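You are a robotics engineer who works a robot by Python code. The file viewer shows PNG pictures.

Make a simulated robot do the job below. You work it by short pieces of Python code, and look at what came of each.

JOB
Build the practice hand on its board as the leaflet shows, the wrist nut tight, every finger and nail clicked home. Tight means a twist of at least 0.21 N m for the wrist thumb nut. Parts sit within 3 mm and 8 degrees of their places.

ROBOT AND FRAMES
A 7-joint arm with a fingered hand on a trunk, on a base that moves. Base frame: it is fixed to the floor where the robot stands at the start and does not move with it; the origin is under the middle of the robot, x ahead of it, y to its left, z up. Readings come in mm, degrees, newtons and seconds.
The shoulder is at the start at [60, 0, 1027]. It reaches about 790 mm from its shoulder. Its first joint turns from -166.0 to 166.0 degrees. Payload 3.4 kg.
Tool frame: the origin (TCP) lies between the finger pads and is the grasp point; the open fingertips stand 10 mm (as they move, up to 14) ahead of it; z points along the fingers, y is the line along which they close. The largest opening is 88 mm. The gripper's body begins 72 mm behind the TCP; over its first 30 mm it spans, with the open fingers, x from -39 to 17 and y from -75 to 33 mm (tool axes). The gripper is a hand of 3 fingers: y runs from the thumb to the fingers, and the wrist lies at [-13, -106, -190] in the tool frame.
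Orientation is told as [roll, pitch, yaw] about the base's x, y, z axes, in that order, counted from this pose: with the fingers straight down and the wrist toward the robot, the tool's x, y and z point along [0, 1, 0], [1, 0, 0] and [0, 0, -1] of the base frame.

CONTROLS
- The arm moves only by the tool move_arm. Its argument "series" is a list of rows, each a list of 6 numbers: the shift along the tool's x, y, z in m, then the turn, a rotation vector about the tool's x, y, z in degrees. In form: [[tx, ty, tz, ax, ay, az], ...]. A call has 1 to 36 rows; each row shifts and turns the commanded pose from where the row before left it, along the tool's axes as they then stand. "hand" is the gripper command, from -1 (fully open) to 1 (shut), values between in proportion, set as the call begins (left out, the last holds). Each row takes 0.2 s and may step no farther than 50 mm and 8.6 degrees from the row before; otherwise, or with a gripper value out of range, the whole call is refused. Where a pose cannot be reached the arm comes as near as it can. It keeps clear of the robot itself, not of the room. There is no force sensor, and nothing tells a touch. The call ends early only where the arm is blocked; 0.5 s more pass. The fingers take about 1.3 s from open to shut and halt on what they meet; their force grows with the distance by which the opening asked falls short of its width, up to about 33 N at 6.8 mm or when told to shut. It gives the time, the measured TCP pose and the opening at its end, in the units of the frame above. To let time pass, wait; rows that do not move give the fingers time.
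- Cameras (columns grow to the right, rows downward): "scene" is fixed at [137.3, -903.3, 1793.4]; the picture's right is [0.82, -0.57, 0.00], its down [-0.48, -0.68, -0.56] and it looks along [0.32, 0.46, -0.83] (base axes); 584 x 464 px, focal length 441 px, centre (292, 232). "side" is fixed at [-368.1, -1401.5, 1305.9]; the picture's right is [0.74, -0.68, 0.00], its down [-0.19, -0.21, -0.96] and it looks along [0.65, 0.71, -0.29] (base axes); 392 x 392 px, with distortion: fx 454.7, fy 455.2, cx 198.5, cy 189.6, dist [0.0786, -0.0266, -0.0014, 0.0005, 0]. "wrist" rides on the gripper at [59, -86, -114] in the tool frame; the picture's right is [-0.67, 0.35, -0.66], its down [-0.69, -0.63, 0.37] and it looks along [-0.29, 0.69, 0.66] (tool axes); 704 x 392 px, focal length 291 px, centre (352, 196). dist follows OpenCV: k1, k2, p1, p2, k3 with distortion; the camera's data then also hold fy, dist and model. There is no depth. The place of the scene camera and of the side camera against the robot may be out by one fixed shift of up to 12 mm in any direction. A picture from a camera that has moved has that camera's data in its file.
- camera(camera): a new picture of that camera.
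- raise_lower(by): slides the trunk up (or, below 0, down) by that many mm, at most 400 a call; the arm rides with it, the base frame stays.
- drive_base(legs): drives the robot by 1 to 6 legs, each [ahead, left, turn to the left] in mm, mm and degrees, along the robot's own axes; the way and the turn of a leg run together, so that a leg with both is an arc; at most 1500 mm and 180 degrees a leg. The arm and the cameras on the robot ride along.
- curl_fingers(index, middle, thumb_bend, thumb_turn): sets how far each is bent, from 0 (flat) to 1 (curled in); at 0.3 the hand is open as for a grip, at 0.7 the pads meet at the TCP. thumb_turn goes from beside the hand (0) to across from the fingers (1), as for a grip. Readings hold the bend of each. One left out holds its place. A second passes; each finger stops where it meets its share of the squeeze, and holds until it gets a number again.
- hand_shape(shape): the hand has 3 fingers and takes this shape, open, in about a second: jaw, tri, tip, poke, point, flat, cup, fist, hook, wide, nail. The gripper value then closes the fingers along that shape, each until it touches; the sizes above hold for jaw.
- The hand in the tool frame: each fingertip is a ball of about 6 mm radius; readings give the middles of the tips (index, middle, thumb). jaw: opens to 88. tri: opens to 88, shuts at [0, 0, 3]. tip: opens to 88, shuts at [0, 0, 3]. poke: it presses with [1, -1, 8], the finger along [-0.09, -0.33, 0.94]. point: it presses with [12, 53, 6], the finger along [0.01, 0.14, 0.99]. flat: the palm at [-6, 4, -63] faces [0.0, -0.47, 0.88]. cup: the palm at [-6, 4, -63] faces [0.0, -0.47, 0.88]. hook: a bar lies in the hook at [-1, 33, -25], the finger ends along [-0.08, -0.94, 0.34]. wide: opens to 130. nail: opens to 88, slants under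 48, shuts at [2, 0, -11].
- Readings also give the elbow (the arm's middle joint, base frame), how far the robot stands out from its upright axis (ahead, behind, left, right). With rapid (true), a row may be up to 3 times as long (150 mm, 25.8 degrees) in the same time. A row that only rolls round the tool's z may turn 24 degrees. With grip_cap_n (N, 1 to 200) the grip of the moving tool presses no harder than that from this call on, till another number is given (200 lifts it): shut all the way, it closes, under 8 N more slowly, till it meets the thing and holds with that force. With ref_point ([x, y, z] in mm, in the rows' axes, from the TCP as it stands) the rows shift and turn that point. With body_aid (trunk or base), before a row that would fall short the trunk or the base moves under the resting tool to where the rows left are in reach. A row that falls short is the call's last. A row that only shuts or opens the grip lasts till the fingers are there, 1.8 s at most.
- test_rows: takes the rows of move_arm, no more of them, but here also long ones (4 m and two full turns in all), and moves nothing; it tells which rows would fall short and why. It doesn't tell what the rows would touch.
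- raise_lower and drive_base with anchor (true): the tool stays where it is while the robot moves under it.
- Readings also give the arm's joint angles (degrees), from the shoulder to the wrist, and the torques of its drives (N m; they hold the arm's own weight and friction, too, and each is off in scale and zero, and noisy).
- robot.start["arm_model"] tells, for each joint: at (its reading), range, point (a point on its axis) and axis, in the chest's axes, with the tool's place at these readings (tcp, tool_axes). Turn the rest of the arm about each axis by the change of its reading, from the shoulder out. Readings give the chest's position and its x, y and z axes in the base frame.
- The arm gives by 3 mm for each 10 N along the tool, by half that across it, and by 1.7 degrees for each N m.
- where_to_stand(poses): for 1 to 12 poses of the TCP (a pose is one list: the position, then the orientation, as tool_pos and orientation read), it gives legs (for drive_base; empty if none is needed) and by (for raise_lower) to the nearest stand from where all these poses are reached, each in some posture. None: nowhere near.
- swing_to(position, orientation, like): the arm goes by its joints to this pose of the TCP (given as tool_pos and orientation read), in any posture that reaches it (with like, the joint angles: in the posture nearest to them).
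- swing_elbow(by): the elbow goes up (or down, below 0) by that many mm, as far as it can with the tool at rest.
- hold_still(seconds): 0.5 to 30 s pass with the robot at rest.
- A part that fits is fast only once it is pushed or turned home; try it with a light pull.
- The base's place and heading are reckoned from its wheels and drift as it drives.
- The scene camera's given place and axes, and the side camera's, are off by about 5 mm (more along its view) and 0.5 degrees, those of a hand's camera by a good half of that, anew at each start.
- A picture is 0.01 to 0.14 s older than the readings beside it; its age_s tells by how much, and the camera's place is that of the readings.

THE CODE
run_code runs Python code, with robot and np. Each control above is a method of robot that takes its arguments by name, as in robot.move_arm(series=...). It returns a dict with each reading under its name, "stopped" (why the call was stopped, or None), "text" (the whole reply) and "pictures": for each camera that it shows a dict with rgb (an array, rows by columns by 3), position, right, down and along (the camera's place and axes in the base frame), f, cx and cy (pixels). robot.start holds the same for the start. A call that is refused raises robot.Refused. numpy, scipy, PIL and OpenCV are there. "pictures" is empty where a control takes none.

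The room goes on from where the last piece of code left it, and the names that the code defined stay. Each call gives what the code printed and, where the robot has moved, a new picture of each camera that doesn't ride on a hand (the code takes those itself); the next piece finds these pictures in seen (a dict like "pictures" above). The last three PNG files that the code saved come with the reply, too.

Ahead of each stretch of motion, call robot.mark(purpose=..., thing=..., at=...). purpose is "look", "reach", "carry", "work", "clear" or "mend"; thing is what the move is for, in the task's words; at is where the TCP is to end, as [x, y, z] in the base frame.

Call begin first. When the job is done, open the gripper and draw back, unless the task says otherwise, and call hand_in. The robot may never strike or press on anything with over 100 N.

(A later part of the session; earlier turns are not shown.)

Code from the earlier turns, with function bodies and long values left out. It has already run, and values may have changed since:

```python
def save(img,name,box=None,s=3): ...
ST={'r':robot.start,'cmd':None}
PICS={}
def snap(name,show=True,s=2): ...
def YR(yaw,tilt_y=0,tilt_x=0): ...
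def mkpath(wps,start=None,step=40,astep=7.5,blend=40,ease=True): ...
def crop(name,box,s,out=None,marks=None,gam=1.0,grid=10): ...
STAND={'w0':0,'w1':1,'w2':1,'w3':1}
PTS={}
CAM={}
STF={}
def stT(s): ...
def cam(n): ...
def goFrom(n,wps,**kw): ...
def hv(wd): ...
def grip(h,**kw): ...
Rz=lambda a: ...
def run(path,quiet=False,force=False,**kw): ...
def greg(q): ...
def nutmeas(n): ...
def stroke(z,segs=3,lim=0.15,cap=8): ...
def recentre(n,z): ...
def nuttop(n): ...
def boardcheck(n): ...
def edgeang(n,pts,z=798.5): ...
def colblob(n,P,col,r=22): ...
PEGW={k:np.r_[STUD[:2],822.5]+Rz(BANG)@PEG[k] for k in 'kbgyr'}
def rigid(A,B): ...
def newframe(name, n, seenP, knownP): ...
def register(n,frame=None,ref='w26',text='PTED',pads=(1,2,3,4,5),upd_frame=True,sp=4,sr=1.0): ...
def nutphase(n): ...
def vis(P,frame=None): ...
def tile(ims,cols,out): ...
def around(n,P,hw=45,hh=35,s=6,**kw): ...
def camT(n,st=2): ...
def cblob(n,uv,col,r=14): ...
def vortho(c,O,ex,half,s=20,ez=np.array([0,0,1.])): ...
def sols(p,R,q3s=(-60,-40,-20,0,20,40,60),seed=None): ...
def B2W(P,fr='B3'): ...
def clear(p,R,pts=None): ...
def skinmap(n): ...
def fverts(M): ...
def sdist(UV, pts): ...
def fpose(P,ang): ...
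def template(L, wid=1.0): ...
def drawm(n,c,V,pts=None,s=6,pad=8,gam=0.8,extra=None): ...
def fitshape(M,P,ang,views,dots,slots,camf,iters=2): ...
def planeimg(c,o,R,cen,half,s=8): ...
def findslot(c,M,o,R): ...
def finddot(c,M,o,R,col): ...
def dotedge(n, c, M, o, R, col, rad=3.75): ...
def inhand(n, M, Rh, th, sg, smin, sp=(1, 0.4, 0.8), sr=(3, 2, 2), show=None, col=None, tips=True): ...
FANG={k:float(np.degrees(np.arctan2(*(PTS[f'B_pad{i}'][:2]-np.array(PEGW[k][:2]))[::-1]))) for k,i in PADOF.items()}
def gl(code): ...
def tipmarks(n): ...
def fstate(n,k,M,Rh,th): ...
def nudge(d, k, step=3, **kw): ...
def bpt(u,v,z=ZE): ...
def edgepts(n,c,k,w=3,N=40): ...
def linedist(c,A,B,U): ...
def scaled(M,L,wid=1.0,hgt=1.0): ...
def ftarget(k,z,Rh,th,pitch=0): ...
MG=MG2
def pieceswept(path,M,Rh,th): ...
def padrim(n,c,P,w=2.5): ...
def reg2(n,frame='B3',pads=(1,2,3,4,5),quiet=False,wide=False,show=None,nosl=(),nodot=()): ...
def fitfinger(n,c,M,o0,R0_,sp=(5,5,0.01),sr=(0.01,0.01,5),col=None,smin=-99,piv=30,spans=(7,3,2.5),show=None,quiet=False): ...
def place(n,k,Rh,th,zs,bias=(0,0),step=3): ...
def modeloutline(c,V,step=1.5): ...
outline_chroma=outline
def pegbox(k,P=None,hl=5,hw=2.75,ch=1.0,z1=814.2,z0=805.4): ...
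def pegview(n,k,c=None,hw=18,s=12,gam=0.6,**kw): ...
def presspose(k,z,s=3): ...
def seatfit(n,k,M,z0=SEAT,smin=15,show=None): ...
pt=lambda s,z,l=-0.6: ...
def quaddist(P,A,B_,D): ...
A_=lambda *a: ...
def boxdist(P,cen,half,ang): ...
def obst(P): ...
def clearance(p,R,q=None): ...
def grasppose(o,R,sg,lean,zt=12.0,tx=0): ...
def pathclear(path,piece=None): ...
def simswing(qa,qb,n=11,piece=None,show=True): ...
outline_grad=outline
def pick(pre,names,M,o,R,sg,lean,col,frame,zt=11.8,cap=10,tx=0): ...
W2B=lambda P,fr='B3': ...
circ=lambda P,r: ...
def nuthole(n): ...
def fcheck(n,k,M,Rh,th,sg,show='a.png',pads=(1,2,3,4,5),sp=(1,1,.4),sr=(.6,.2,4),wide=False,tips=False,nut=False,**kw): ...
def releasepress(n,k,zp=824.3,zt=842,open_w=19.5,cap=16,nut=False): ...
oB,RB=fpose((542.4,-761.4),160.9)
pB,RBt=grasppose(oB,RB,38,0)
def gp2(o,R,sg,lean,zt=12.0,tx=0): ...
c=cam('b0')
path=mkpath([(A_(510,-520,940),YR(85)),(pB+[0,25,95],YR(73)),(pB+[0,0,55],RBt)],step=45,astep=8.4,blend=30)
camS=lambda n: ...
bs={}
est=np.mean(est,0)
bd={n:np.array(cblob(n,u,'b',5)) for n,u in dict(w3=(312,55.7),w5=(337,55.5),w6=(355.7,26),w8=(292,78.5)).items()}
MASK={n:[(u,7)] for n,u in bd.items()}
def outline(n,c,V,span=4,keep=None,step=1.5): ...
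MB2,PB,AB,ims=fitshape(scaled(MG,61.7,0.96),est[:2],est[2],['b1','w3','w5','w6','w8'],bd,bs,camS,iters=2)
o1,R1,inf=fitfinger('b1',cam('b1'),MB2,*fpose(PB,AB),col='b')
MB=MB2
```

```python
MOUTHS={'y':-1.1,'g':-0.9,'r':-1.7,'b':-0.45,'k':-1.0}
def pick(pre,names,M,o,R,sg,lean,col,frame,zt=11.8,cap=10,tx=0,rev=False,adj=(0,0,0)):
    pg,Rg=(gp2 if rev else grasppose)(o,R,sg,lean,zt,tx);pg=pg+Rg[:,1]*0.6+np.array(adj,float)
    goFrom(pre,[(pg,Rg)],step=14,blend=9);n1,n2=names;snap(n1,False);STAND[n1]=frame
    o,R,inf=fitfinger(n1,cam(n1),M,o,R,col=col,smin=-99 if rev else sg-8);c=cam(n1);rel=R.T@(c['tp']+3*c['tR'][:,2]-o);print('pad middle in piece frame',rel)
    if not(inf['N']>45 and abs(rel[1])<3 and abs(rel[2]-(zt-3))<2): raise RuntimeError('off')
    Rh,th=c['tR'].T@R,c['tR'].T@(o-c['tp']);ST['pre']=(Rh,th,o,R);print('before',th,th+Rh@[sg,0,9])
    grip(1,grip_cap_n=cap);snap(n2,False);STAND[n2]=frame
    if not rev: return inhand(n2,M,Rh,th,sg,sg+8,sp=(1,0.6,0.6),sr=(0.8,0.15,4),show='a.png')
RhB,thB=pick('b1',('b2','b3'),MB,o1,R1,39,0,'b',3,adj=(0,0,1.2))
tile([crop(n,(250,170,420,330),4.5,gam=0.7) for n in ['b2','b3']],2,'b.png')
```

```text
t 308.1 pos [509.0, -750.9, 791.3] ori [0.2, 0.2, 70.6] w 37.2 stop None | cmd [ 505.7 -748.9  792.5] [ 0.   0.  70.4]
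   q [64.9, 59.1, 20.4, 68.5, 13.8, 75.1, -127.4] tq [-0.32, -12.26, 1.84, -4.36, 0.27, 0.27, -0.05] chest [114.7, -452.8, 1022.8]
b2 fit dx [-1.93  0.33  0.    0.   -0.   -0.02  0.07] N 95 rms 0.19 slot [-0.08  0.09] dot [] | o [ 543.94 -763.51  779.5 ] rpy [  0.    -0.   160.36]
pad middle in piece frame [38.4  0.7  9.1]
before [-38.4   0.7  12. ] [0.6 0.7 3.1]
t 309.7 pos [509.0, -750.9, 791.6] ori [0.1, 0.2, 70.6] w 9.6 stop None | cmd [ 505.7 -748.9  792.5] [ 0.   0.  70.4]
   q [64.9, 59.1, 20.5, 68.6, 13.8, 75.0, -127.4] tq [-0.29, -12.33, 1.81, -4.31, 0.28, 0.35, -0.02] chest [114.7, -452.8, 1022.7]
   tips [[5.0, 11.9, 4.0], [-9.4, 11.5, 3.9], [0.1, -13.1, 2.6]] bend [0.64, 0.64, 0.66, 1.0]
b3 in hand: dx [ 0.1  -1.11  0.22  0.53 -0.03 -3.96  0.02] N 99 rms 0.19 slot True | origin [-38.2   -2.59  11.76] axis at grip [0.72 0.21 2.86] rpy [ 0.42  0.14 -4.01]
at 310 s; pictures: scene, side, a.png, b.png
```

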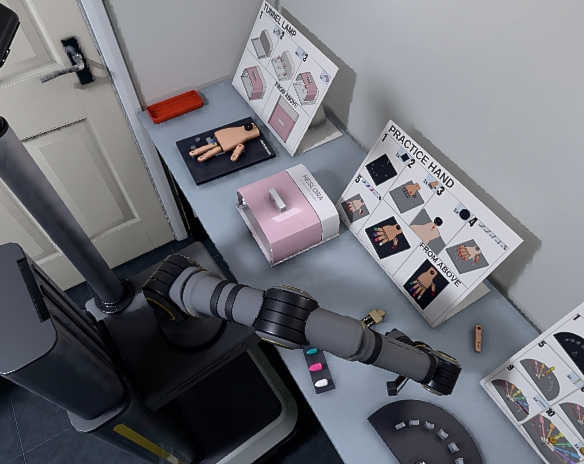

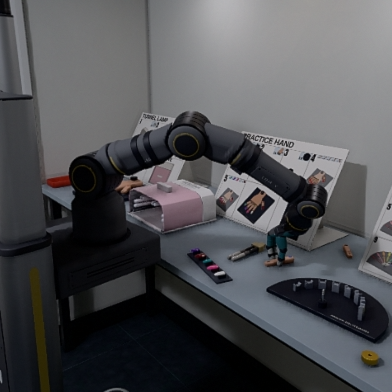

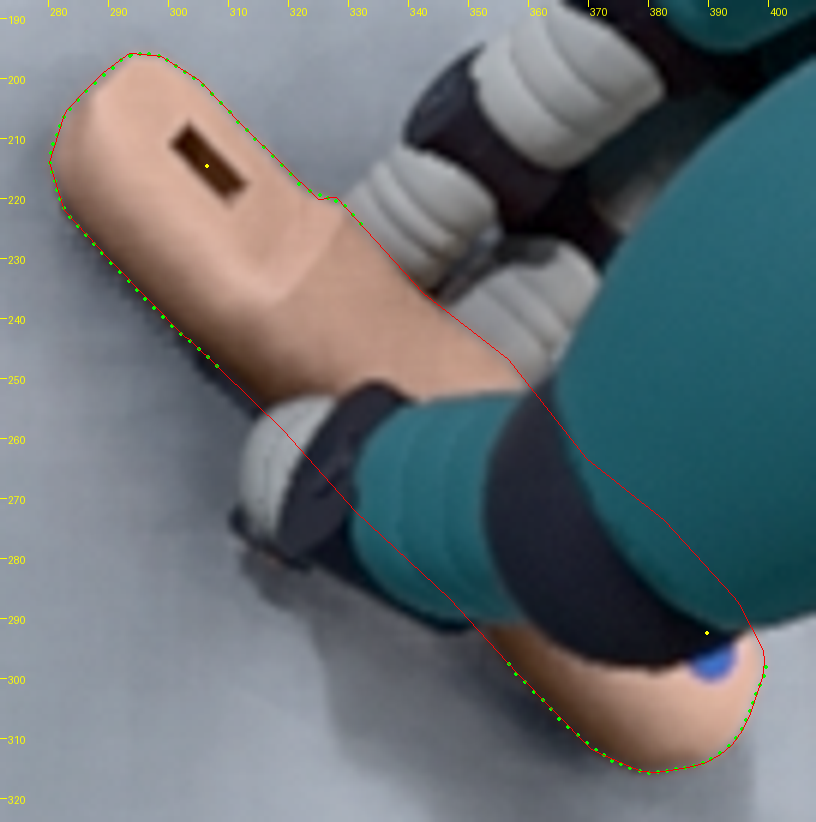

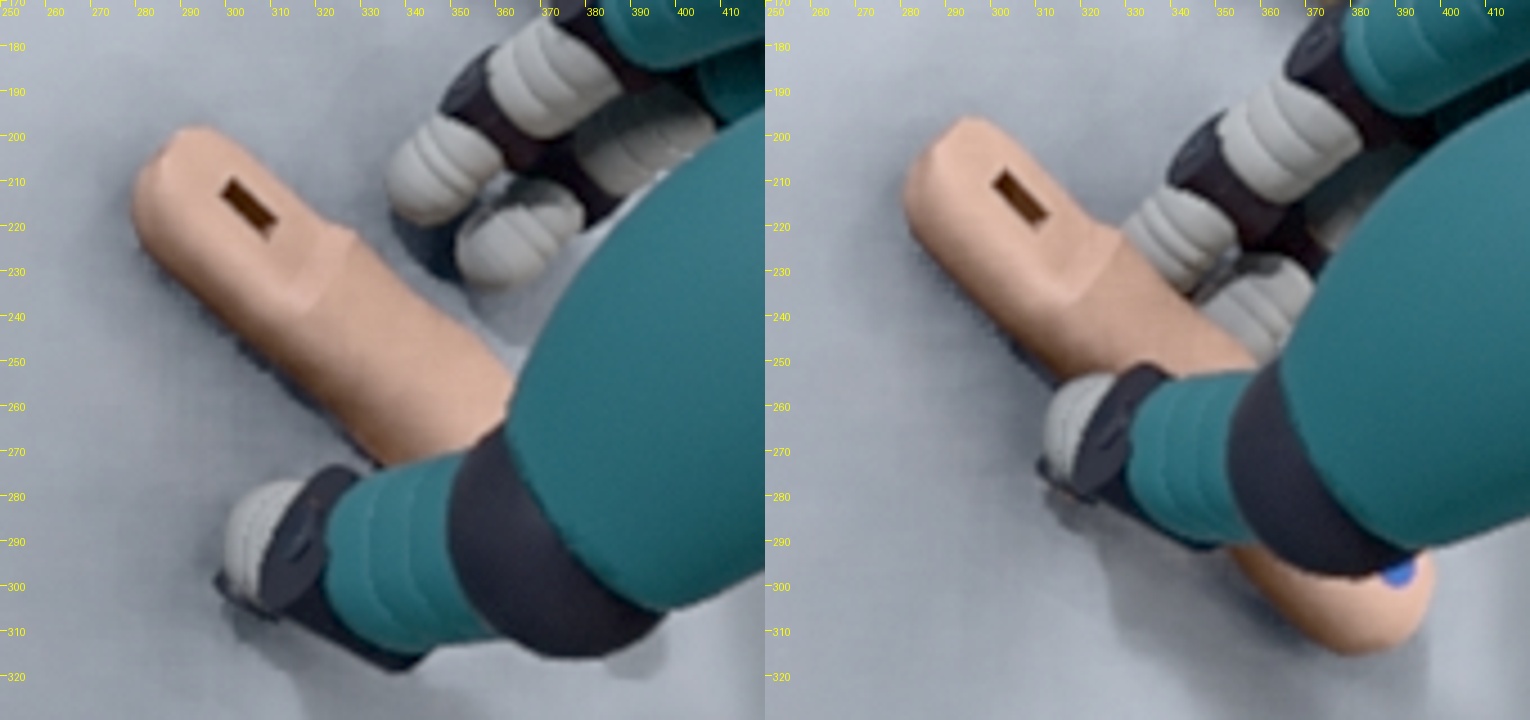

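```python
MOUTH=A_(MOUTHS['b'],0,0)
STF['B3']=STF['B3']+(STF[3]-STF[2])
pT,RT=ftarget('b',824,RhB,thB);robot.mark(purpose='carry',thing='ring finger (blue dot)',at=[float(x) for x in B2W(pT-[0,0,14])])
STAND['b3']='B3';CAM.pop('b3',None);c=cam('b3');p0,Rs=c['tp'],c['tR'];ST['cmd']=(p0.copy(),Rs.copy())
wB=[(p0+[0,5,55],Rs),(W2B([525,-560,935]),Rs),(W2B([545,-400,952]),Rs),(W2B([530,-180,950]),RT),(pT+[15,-45,60],RT),(pT+[0,0,22],RT),(pT+[0,0,6],RT)]
path=mkpath(wB,step=47,astep=8.4,blend=28)+[(pT+[0,0,3],RT),(pT,RT)];print(len(path),pathclear([(B2W(p),stT('B3')[0].T@R) for p,R in path],(MB,RhB,thB)))
run(path)
RhB4,thB4=fcheck('b4','b',MB,RhB,thB,39,wide=True,sr=(.6,1,3));save(PICS['b4']['rgb'],'b.png',None,2)
```

```text
24 [((34, 'tips', 'lamp'), [535.0, -256.0, 951.0]), ((35, 'tips', 'lamp'), [538.0, -302.0, 951.0]), ((35, 'tips', 'lamp'), [541.0, -348.0, 952.0])]
t 315.0 pos [466.3, 86.6, 833.6] ori [-0.1, -0.7, 75.9] w 10.0 stop None | cmd [459.7  87.7 835.9] [ 0.1 -0.4 78.9]
   q [-44.8, 54.3, 20.2, 68.6, -4.6, 23.5, -20.4] tq [-0.36, -12.52, 1.66, -5.53, 0.07, -0.29, -0.05] chest [114.4, -450.3, 1023.2]
b4 reg [-2.3   2.67 -0.4  -0.06 -0.14 -0.15] tp [458.84  93.01 833.54] {'sloty': [-0.0, -1.2], 'slotg': [-0.1, -0.0], 'dotg': [0.4, 0.4], 'left': 0.8, 2: 0.5}
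b4 in hand: dx [-1.19 -0.1   0.05  0.5  -1.02  2.73  0.12] N 96 rms 0.33 slot True | origin [-39.3   -0.8   12.43] axis at grip [-0.47  0.22  2.81] rpy [ 0.9  -0.92 -1.3 ]
b4 mouth off peg (along,left,z) [  1.21  -6.79 821.24] rpy [ 0.23 -0.72  2.61] slot z 834.2
   F [ 0.1 -0.  -0. ] Mz 0.05 +- 0.08 resid [ 0.05  0.32  0.11 -0.26 -0.06  0.05 -0.04]
   tips [[5.1, 11.1, 2.8], [-9.4, 10.6, 4.2], [-1.5, -12.9, 3.2]]
at 315 s; pictures: scene, side, a.png, b.png
```

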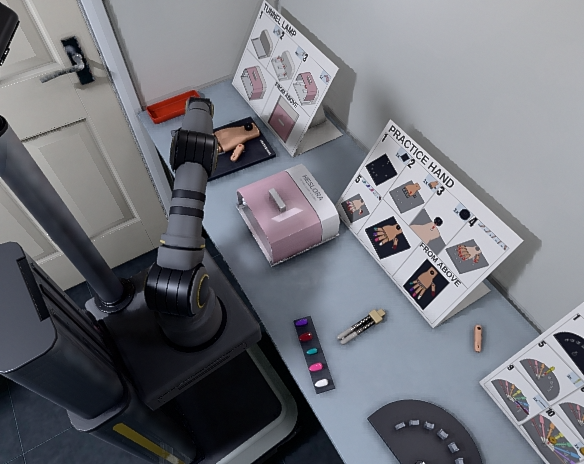

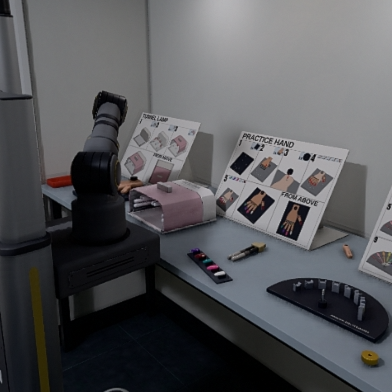

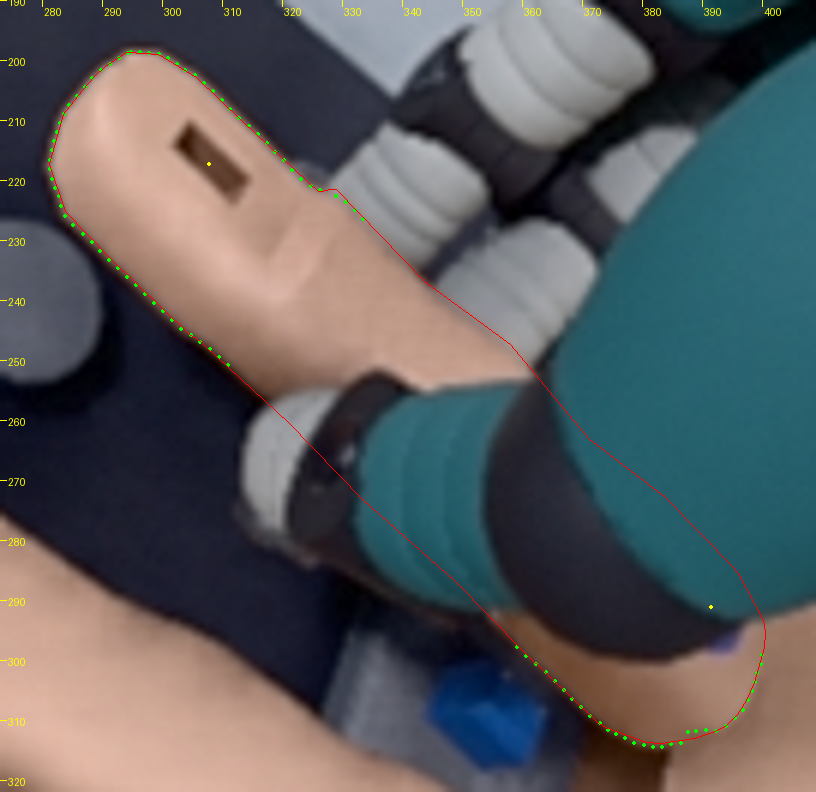

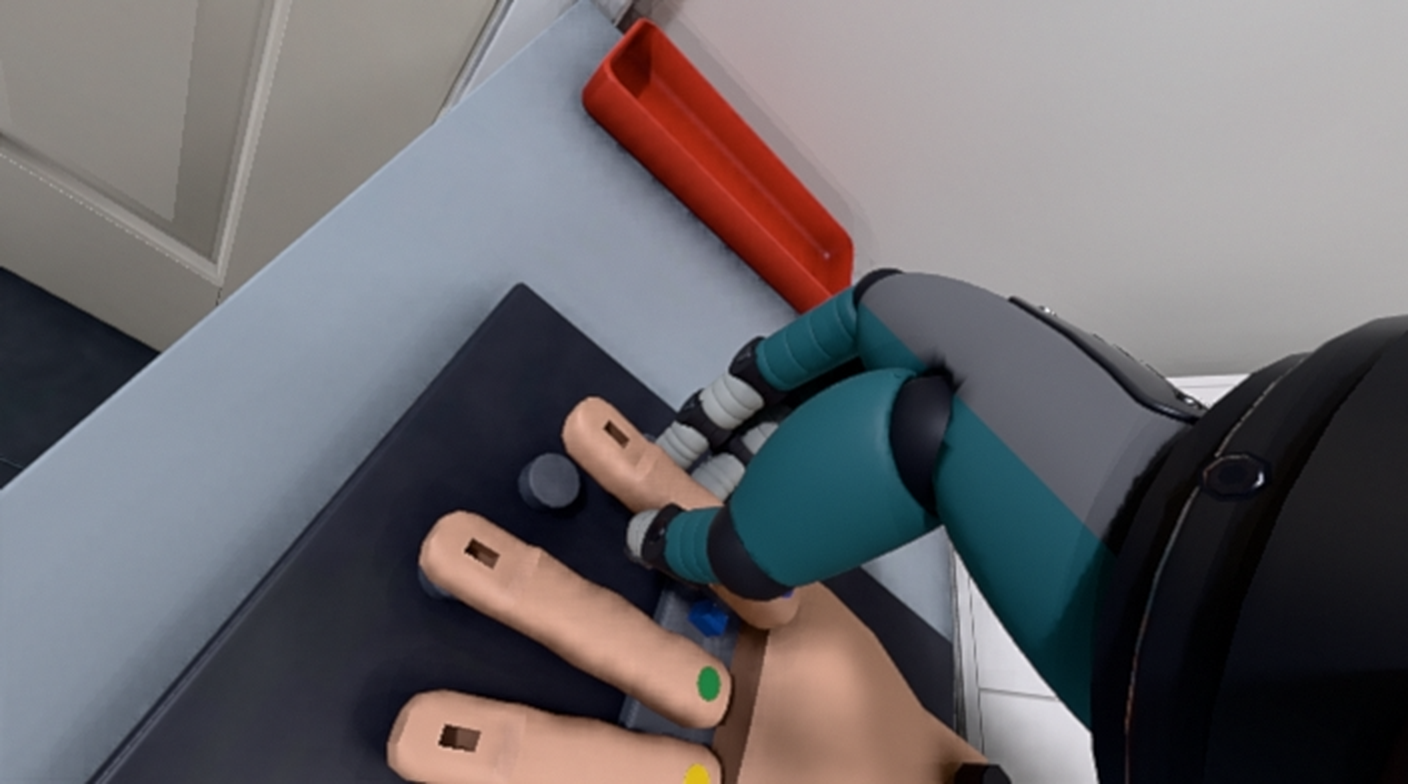

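```python
pegview('b4','b',s=16).save('c.png')
place('b4','b',RhB4,thB4,[819,815.6],bias=(0,0))
a,b=fcheck('b5','b',MB,RhB4,thB4,39,sp=(.7,.7,.3),sr=(.6,1,1.5))
tile([crop(n,(240,170,420,350),4.2,gam=0.6) for n in ['b4','b5']],2,'b.png')
```

```text
t 316.3 pos [465.8, 82.0, 829.1] ori [-0.7, -0.9, 73.1] w 8.4 stop None | cmd [458.5  87.9 827.4] [-0.9 -0.9 76.2]
   q [-46.8, 52.6, 16.9, 71.7, -4.8, 20.7, -16.3] tq [-0.44, -12.53, 1.16, -5.15, 0.0, -0.45, 0.03] chest [114.4, -450.3, 1023.2]
b5 reg [ 0.02  0.22  0.   -0.15 -0.1   0.01] tp [458.75  88.26 829.6 ] {'sloty': [0.0, -1.6], 'doty': [0.2, 0.5], 'slotg': [-0.1, -0.1], 'dotg': [0.1, -0.1], 'left': 1.3, 1: 0.6, 2: 0.9}
b5 in hand: dx [ 0.22  0.24  0.02  0.27 -0.04 -0.27 -0.01] N 96 rms 0.30 slot True | origin [-39.06  -1.26  12.43] axis at grip [-0.24 -0.01  2.78] rpy [ 1.17 -0.95 -1.57]
b5 mouth off peg (along,left,z) [  0.11   0.22 817.71] rpy [ 0.38 -0.17 -0.46] slot z 830.1
   F [ 0.4  0.8 -0.9] Mz -0.07 +- 0.08 resid [-0.03  0.19 -0.11  0.13 -0.11 -0.1   0.04]
   tips [[5.1, 11.1, 2.8], [-9.4, 10.6, 4.2], [-1.5, -12.9, 3.2]]
at 316 s; pictures: scene, side, c.png, a.png, b.png
```

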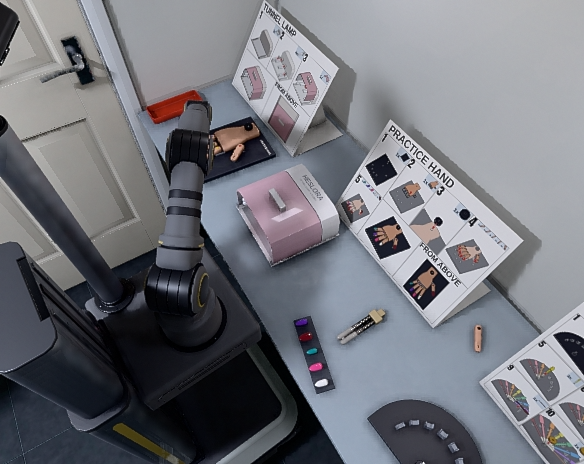

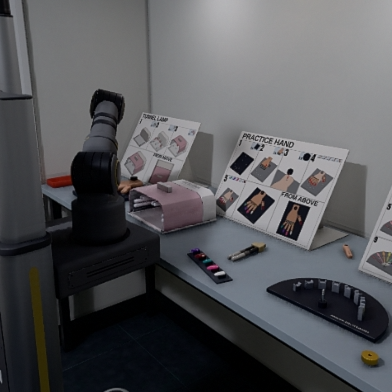

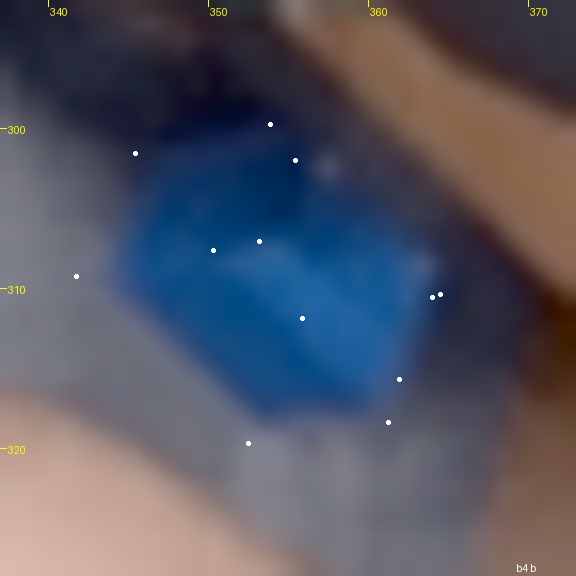

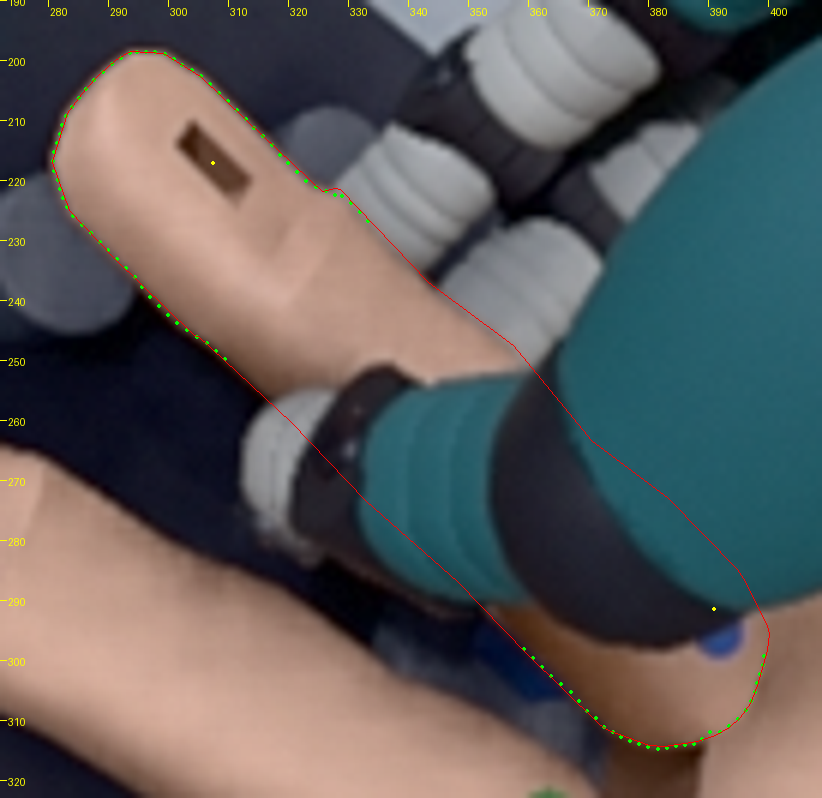

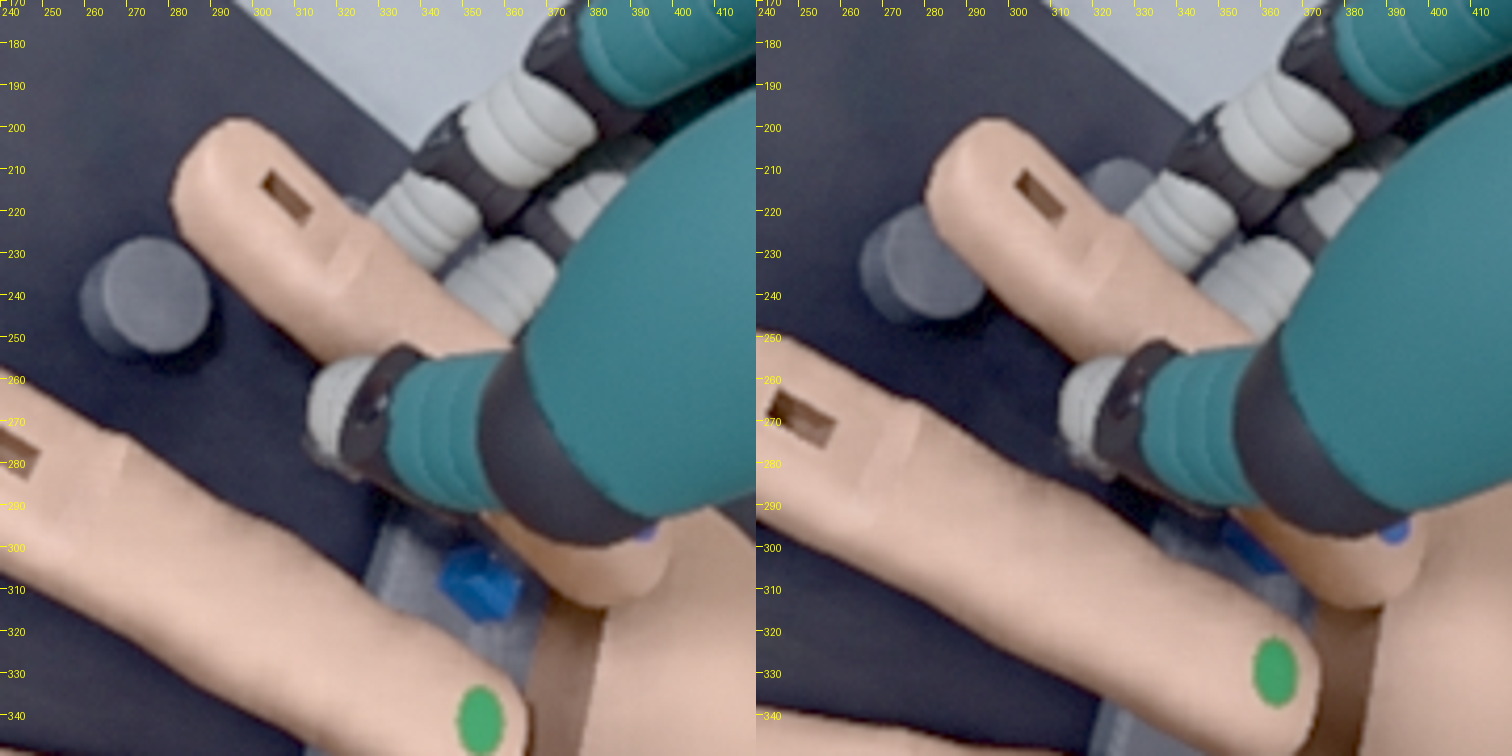

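```python
nudge([0,-0.2,-7.5],'b',step=2.5)
a,b=fcheck('b6','b',MB,a,b,39,sp=(.7,.7,.3),sr=(.6,2.5,1.5))
tile([crop(n,(240,170,420,350),4.2,gam=0.6) for n in ['b5','b6']],2,'b.png')
```

```text
t 318.3 pos [466.6, 81.4, 821.2] ori [-0.7, -0.9, 73.1] w 8.5 stop None | cmd [458.6  88.1 819.9] [-0.9 -0.9 76.2]
   q [-46.8, 53.6, 16.9, 71.5, -4.9, 19.9, -16.6] tq [0.54, -12.32, 1.02, -4.61, -0.02, -0.26, -0.05] chest [114.3, -450.2, 1023.2]
b6 reg [-0.5   0.41  0.03 -0.14 -0.13 -0.02] tp [459.47  88.27 822.02] {'sloty': [-0.1, -1.7], 'doty': [0.2, 0.4], 'slotg': [0.1, -0.1], 'dotg': [0.1, -0.0], 'left': 1.1, 1: 0.2, 2: 0.5}
b6 in hand: dx [ 0.06 -0.02  0.05  0.08  2.82  0.61 -0.06] N 100 rms 0.25 slot True | origin [-39.45  -0.8   10.46] axis at grip [-0.18  0.01  2.73] rpy [ 1.26  1.85 -0.9 ]
b6 mouth off peg (along,left,z) [ -0.93  -0.42 812.17] rpy [0.49 2.71 0.17] slot z 821.4
   F [ 0.7 -0.8 -1. ] Mz 0.01 +- 0.08 resid [ 0.95  0.46 -0.26  0.64 -0.13  0.09 -0.04]
   tips [[5.1, 11.1, 2.8], [-9.4, 10.6, 4.2], [-1.5, -12.9, 3.2]]
at 318 s; pictures: scene, side, a.png, b.png
```

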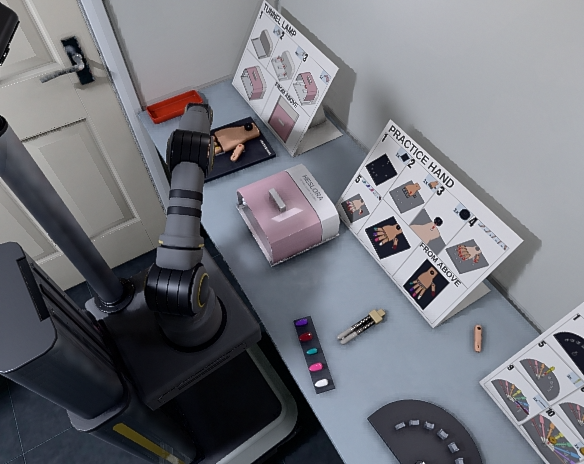

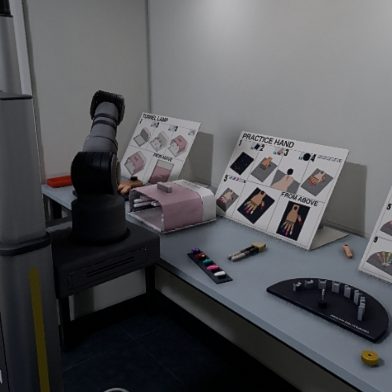

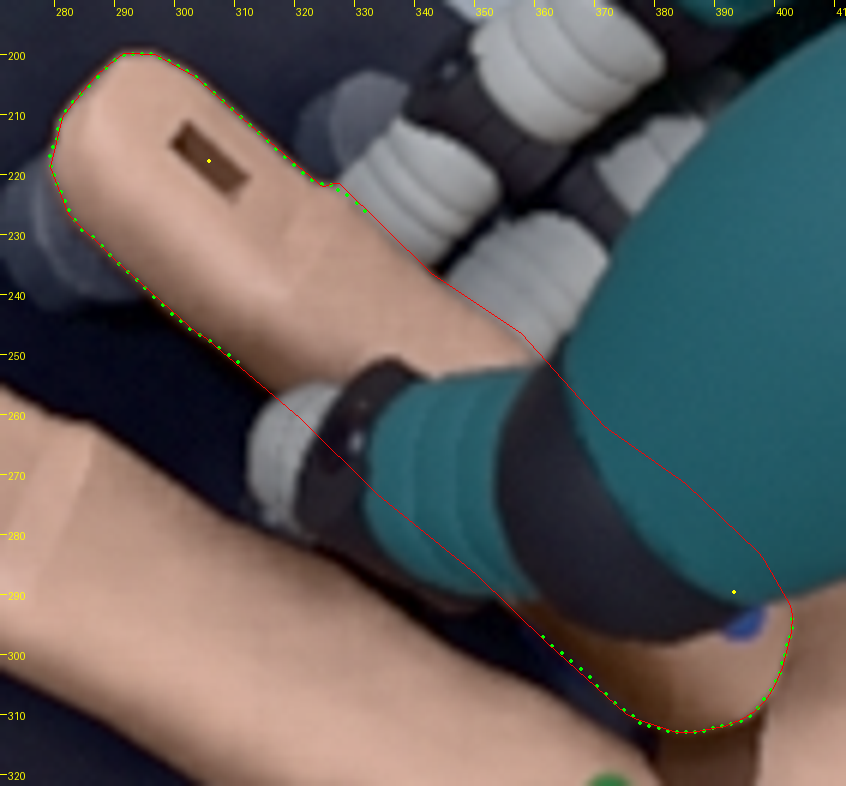

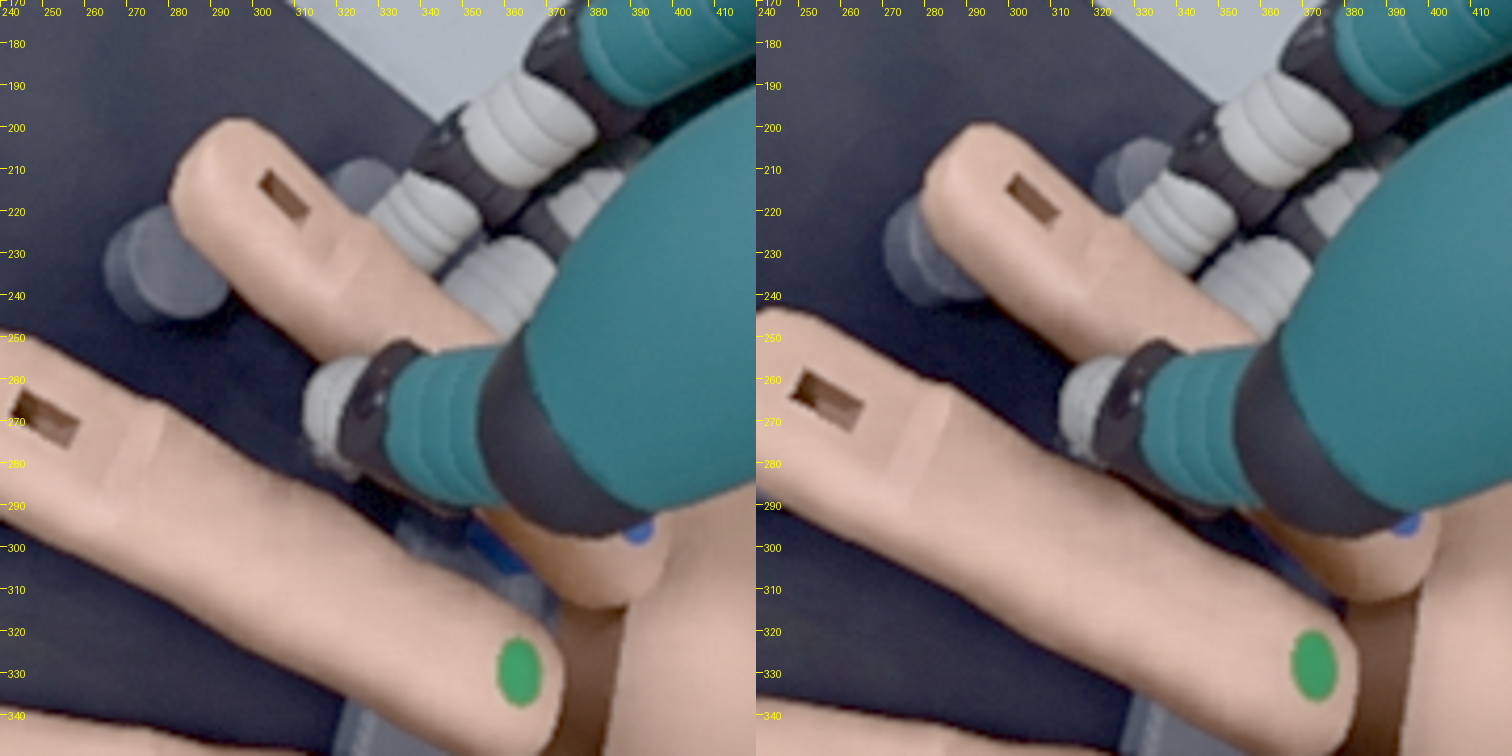

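```python
p,R=ST['cmd'];Rk=Rz(FANG['b']);run([(p+Rk@[0.7,0.2,0],R),(p+Rk@[1.2,0.3,-0.3],R),(p+Rk@[1.2,0.3,-1.2],R)])
a,b=fcheck('b7','b',MB,a,b,39,sp=(.7,.7,.3),sr=(.6,2.5,1.5))
tile([crop(n,(240,170,420,350),4.2,gam=0.6) for n in ['b6','b7']],2,'b.png')
```

```text
t 319.5 pos [466.1, 82.0, 821.8] ori [-0.7, -0.8, 73.2] w 8.5 stop None | cmd [457.3  88.1 818.7] [-0.9 -0.9 76.2]
   q [-46.8, 53.5, 16.8, 71.9, -4.9, 19.5, -16.5] tq [-0.15, -10.72, 0.6, -3.99, -0.04, 0.23, -0.01] chest [114.3, -450.2, 1023.2]
b7 reg [ 0.3  -0.8  -0.3  -0.11 -0.13 -0.13] tp [458.42  87.8  820.74] {'sloty': [-0.1, -1.6], 'doty': [0.1, 0.5], 'slotg': [0.1, 0.0], 'dotg': [0.1, -0.1], 'left': 1.4, 1: 0.4}
b7 in hand: dx [-0.25 -0.18  0.07  0.05  1.56  1.03 -0.09] N 98 rms 0.27 slot True | origin [-39.9    0.09   9.34] axis at grip [-0.44  0.19  2.66] rpy [1.35 3.38 0.17]
b7 mouth off peg (along,left,z) [ -0.47  -0.54 812.06] rpy [0.6  4.27 1.14] slot z 819.6
   F [-0.3 -1.5 -2.8] Mz -0.05 +- 0.08 resid [ 0.26  2.08 -0.66  1.24 -0.14  0.59 -0.  ]
   tips [[5.1, 11.1, 2.8], [-9.5, 12.1, 3.8], [-1.7, -11.4, 3.0]]
at 319 s; pictures: scene, side, a.png, b.png
```

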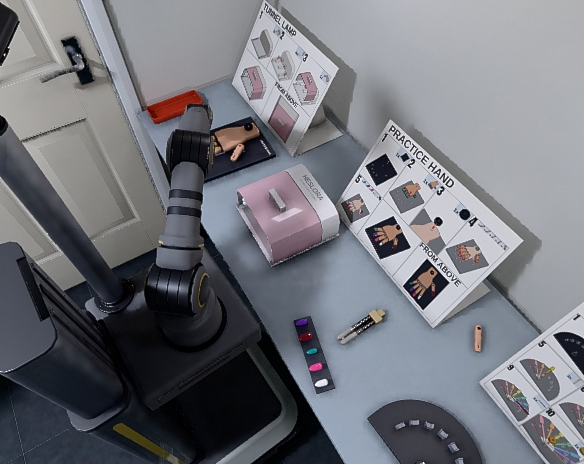

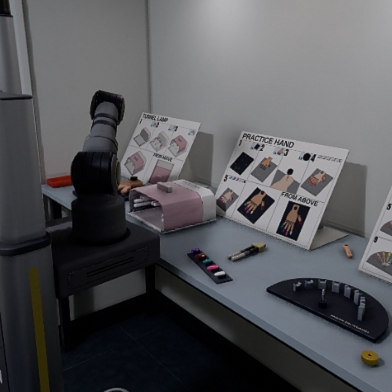

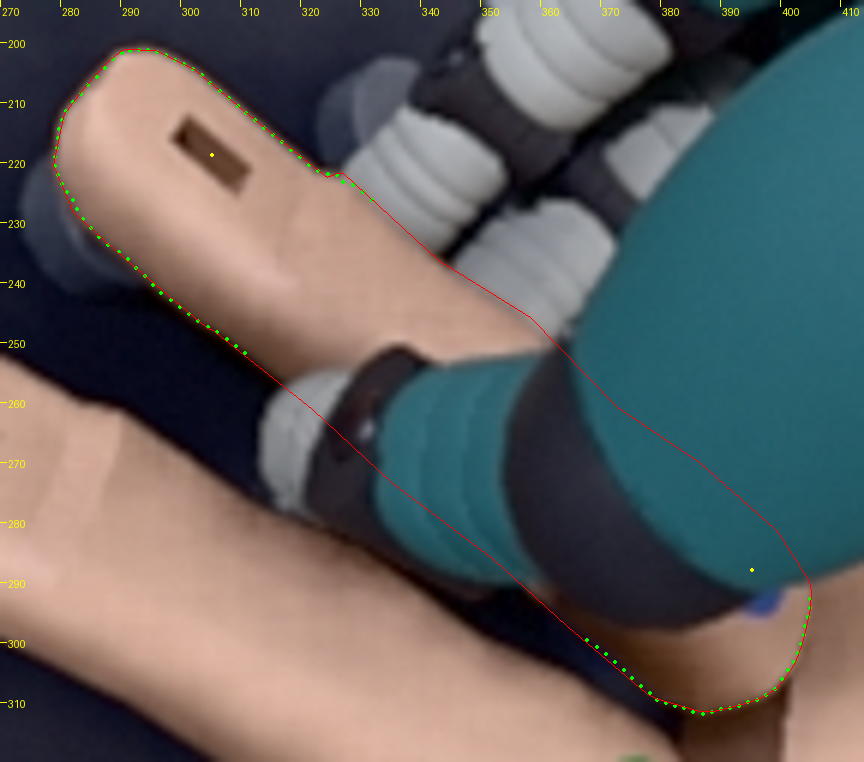

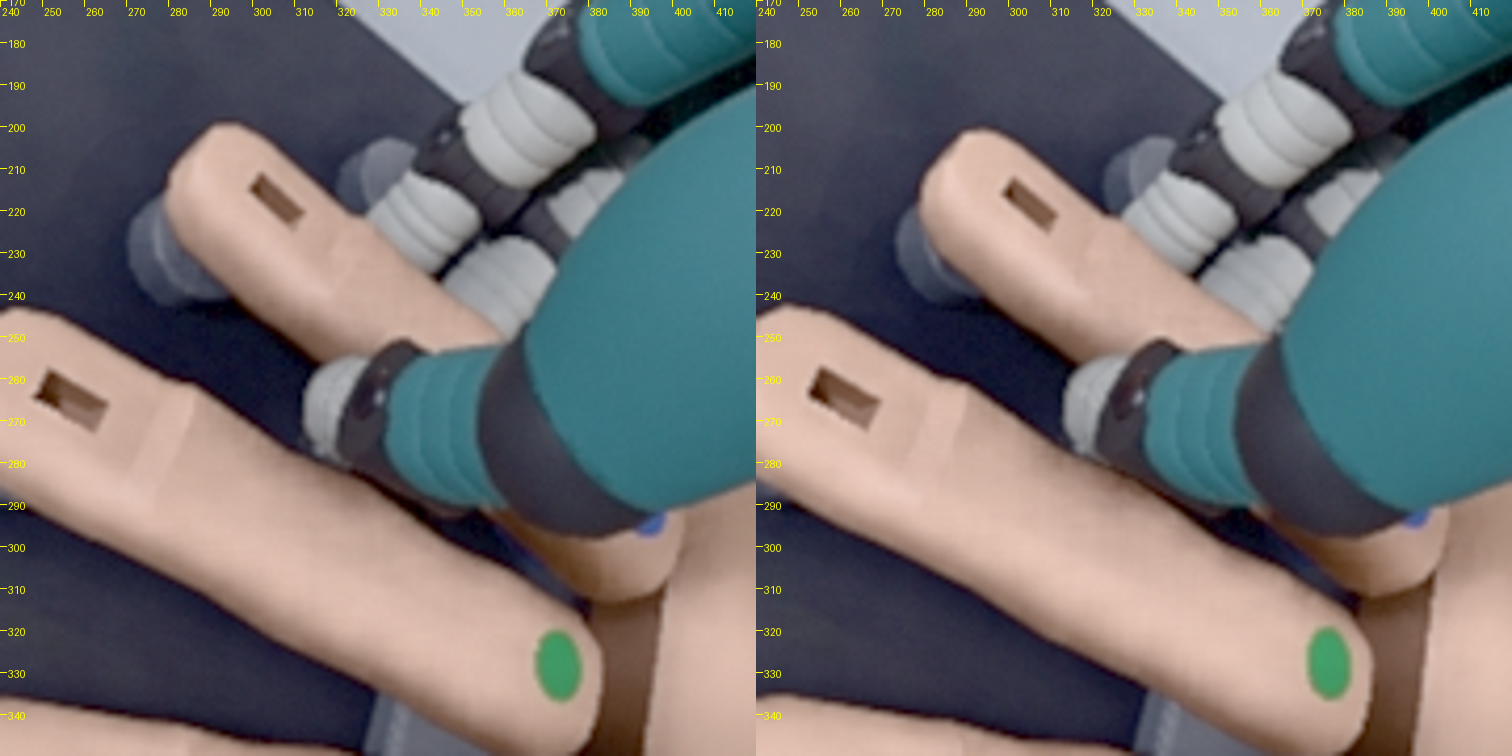

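```python
p,R=ST['cmd'];run([(p+Rk@[0.4,0.1,2.2],R),(p+Rk@[0.7,0.2,2.6],R),(p+Rk@[0.7,0.2,1.6],R),(p+Rk@[0.7,0.2,0.8],R)])
a,b=fcheck('b8','b',MB,a,b,39,sp=(.7,.7,.3),sr=(.6,2.5,1.5))
tile([crop(n,(240,170,420,350),4.2,gam=0.6) for n in ['b7','b8']],2,'b.png')
```

```text
t 320.5 pos [465.2, 80.8, 822.3] ori [-0.8, -0.7, 73.0] w 8.9 stop None | cmd [456.6  88.1 819.5] [-0.9 -0.9 76.2]
   q [-47.0, 53.1, 16.7, 72.4, -4.9, 19.4, -16.2] tq [0.08, -11.86, 1.32, -4.02, 0.07, -0.09, -0.03] chest [114.4, -450.3, 1023.2]
b8 reg [-0.83  1.07 -0.17 -0.08 -0.16  0.06] tp [456.69  87.26 821.71] {'sloty': [-0.2, -1.4], 'doty': [0.2, 0.4], 'slotg': [0.0, 0.1], 'dotg': [0.0, -0.1], 'left': 1.4, 1: 0.7}
b8 in hand: dx [ 0.21 -0.1   0.08  0.08  0.11 -2.13 -0.08] N 103 rms 0.26 slot True | origin [-39.67  -1.27   9.16] axis at grip [-0.22  0.29  2.59] rpy [ 1.3   3.54 -1.96]
b8 mouth off peg (along,left,z) [  1.26   1.87 813.21] rpy [ 0.54  4.44 -1.06] slot z 820.6
   F [-0.3 -0.9 -1.5] Mz 0.01 +- 0.08 resid [ 0.49  0.88  0.05  1.21 -0.04  0.26 -0.02]
   tips [[5.1, 12.4, 3.2], [-9.5, 12.1, 3.8], [-0.1, -12.1, 3.2]]
at 321 s; pictures: scene, side, a.png, b.png
```

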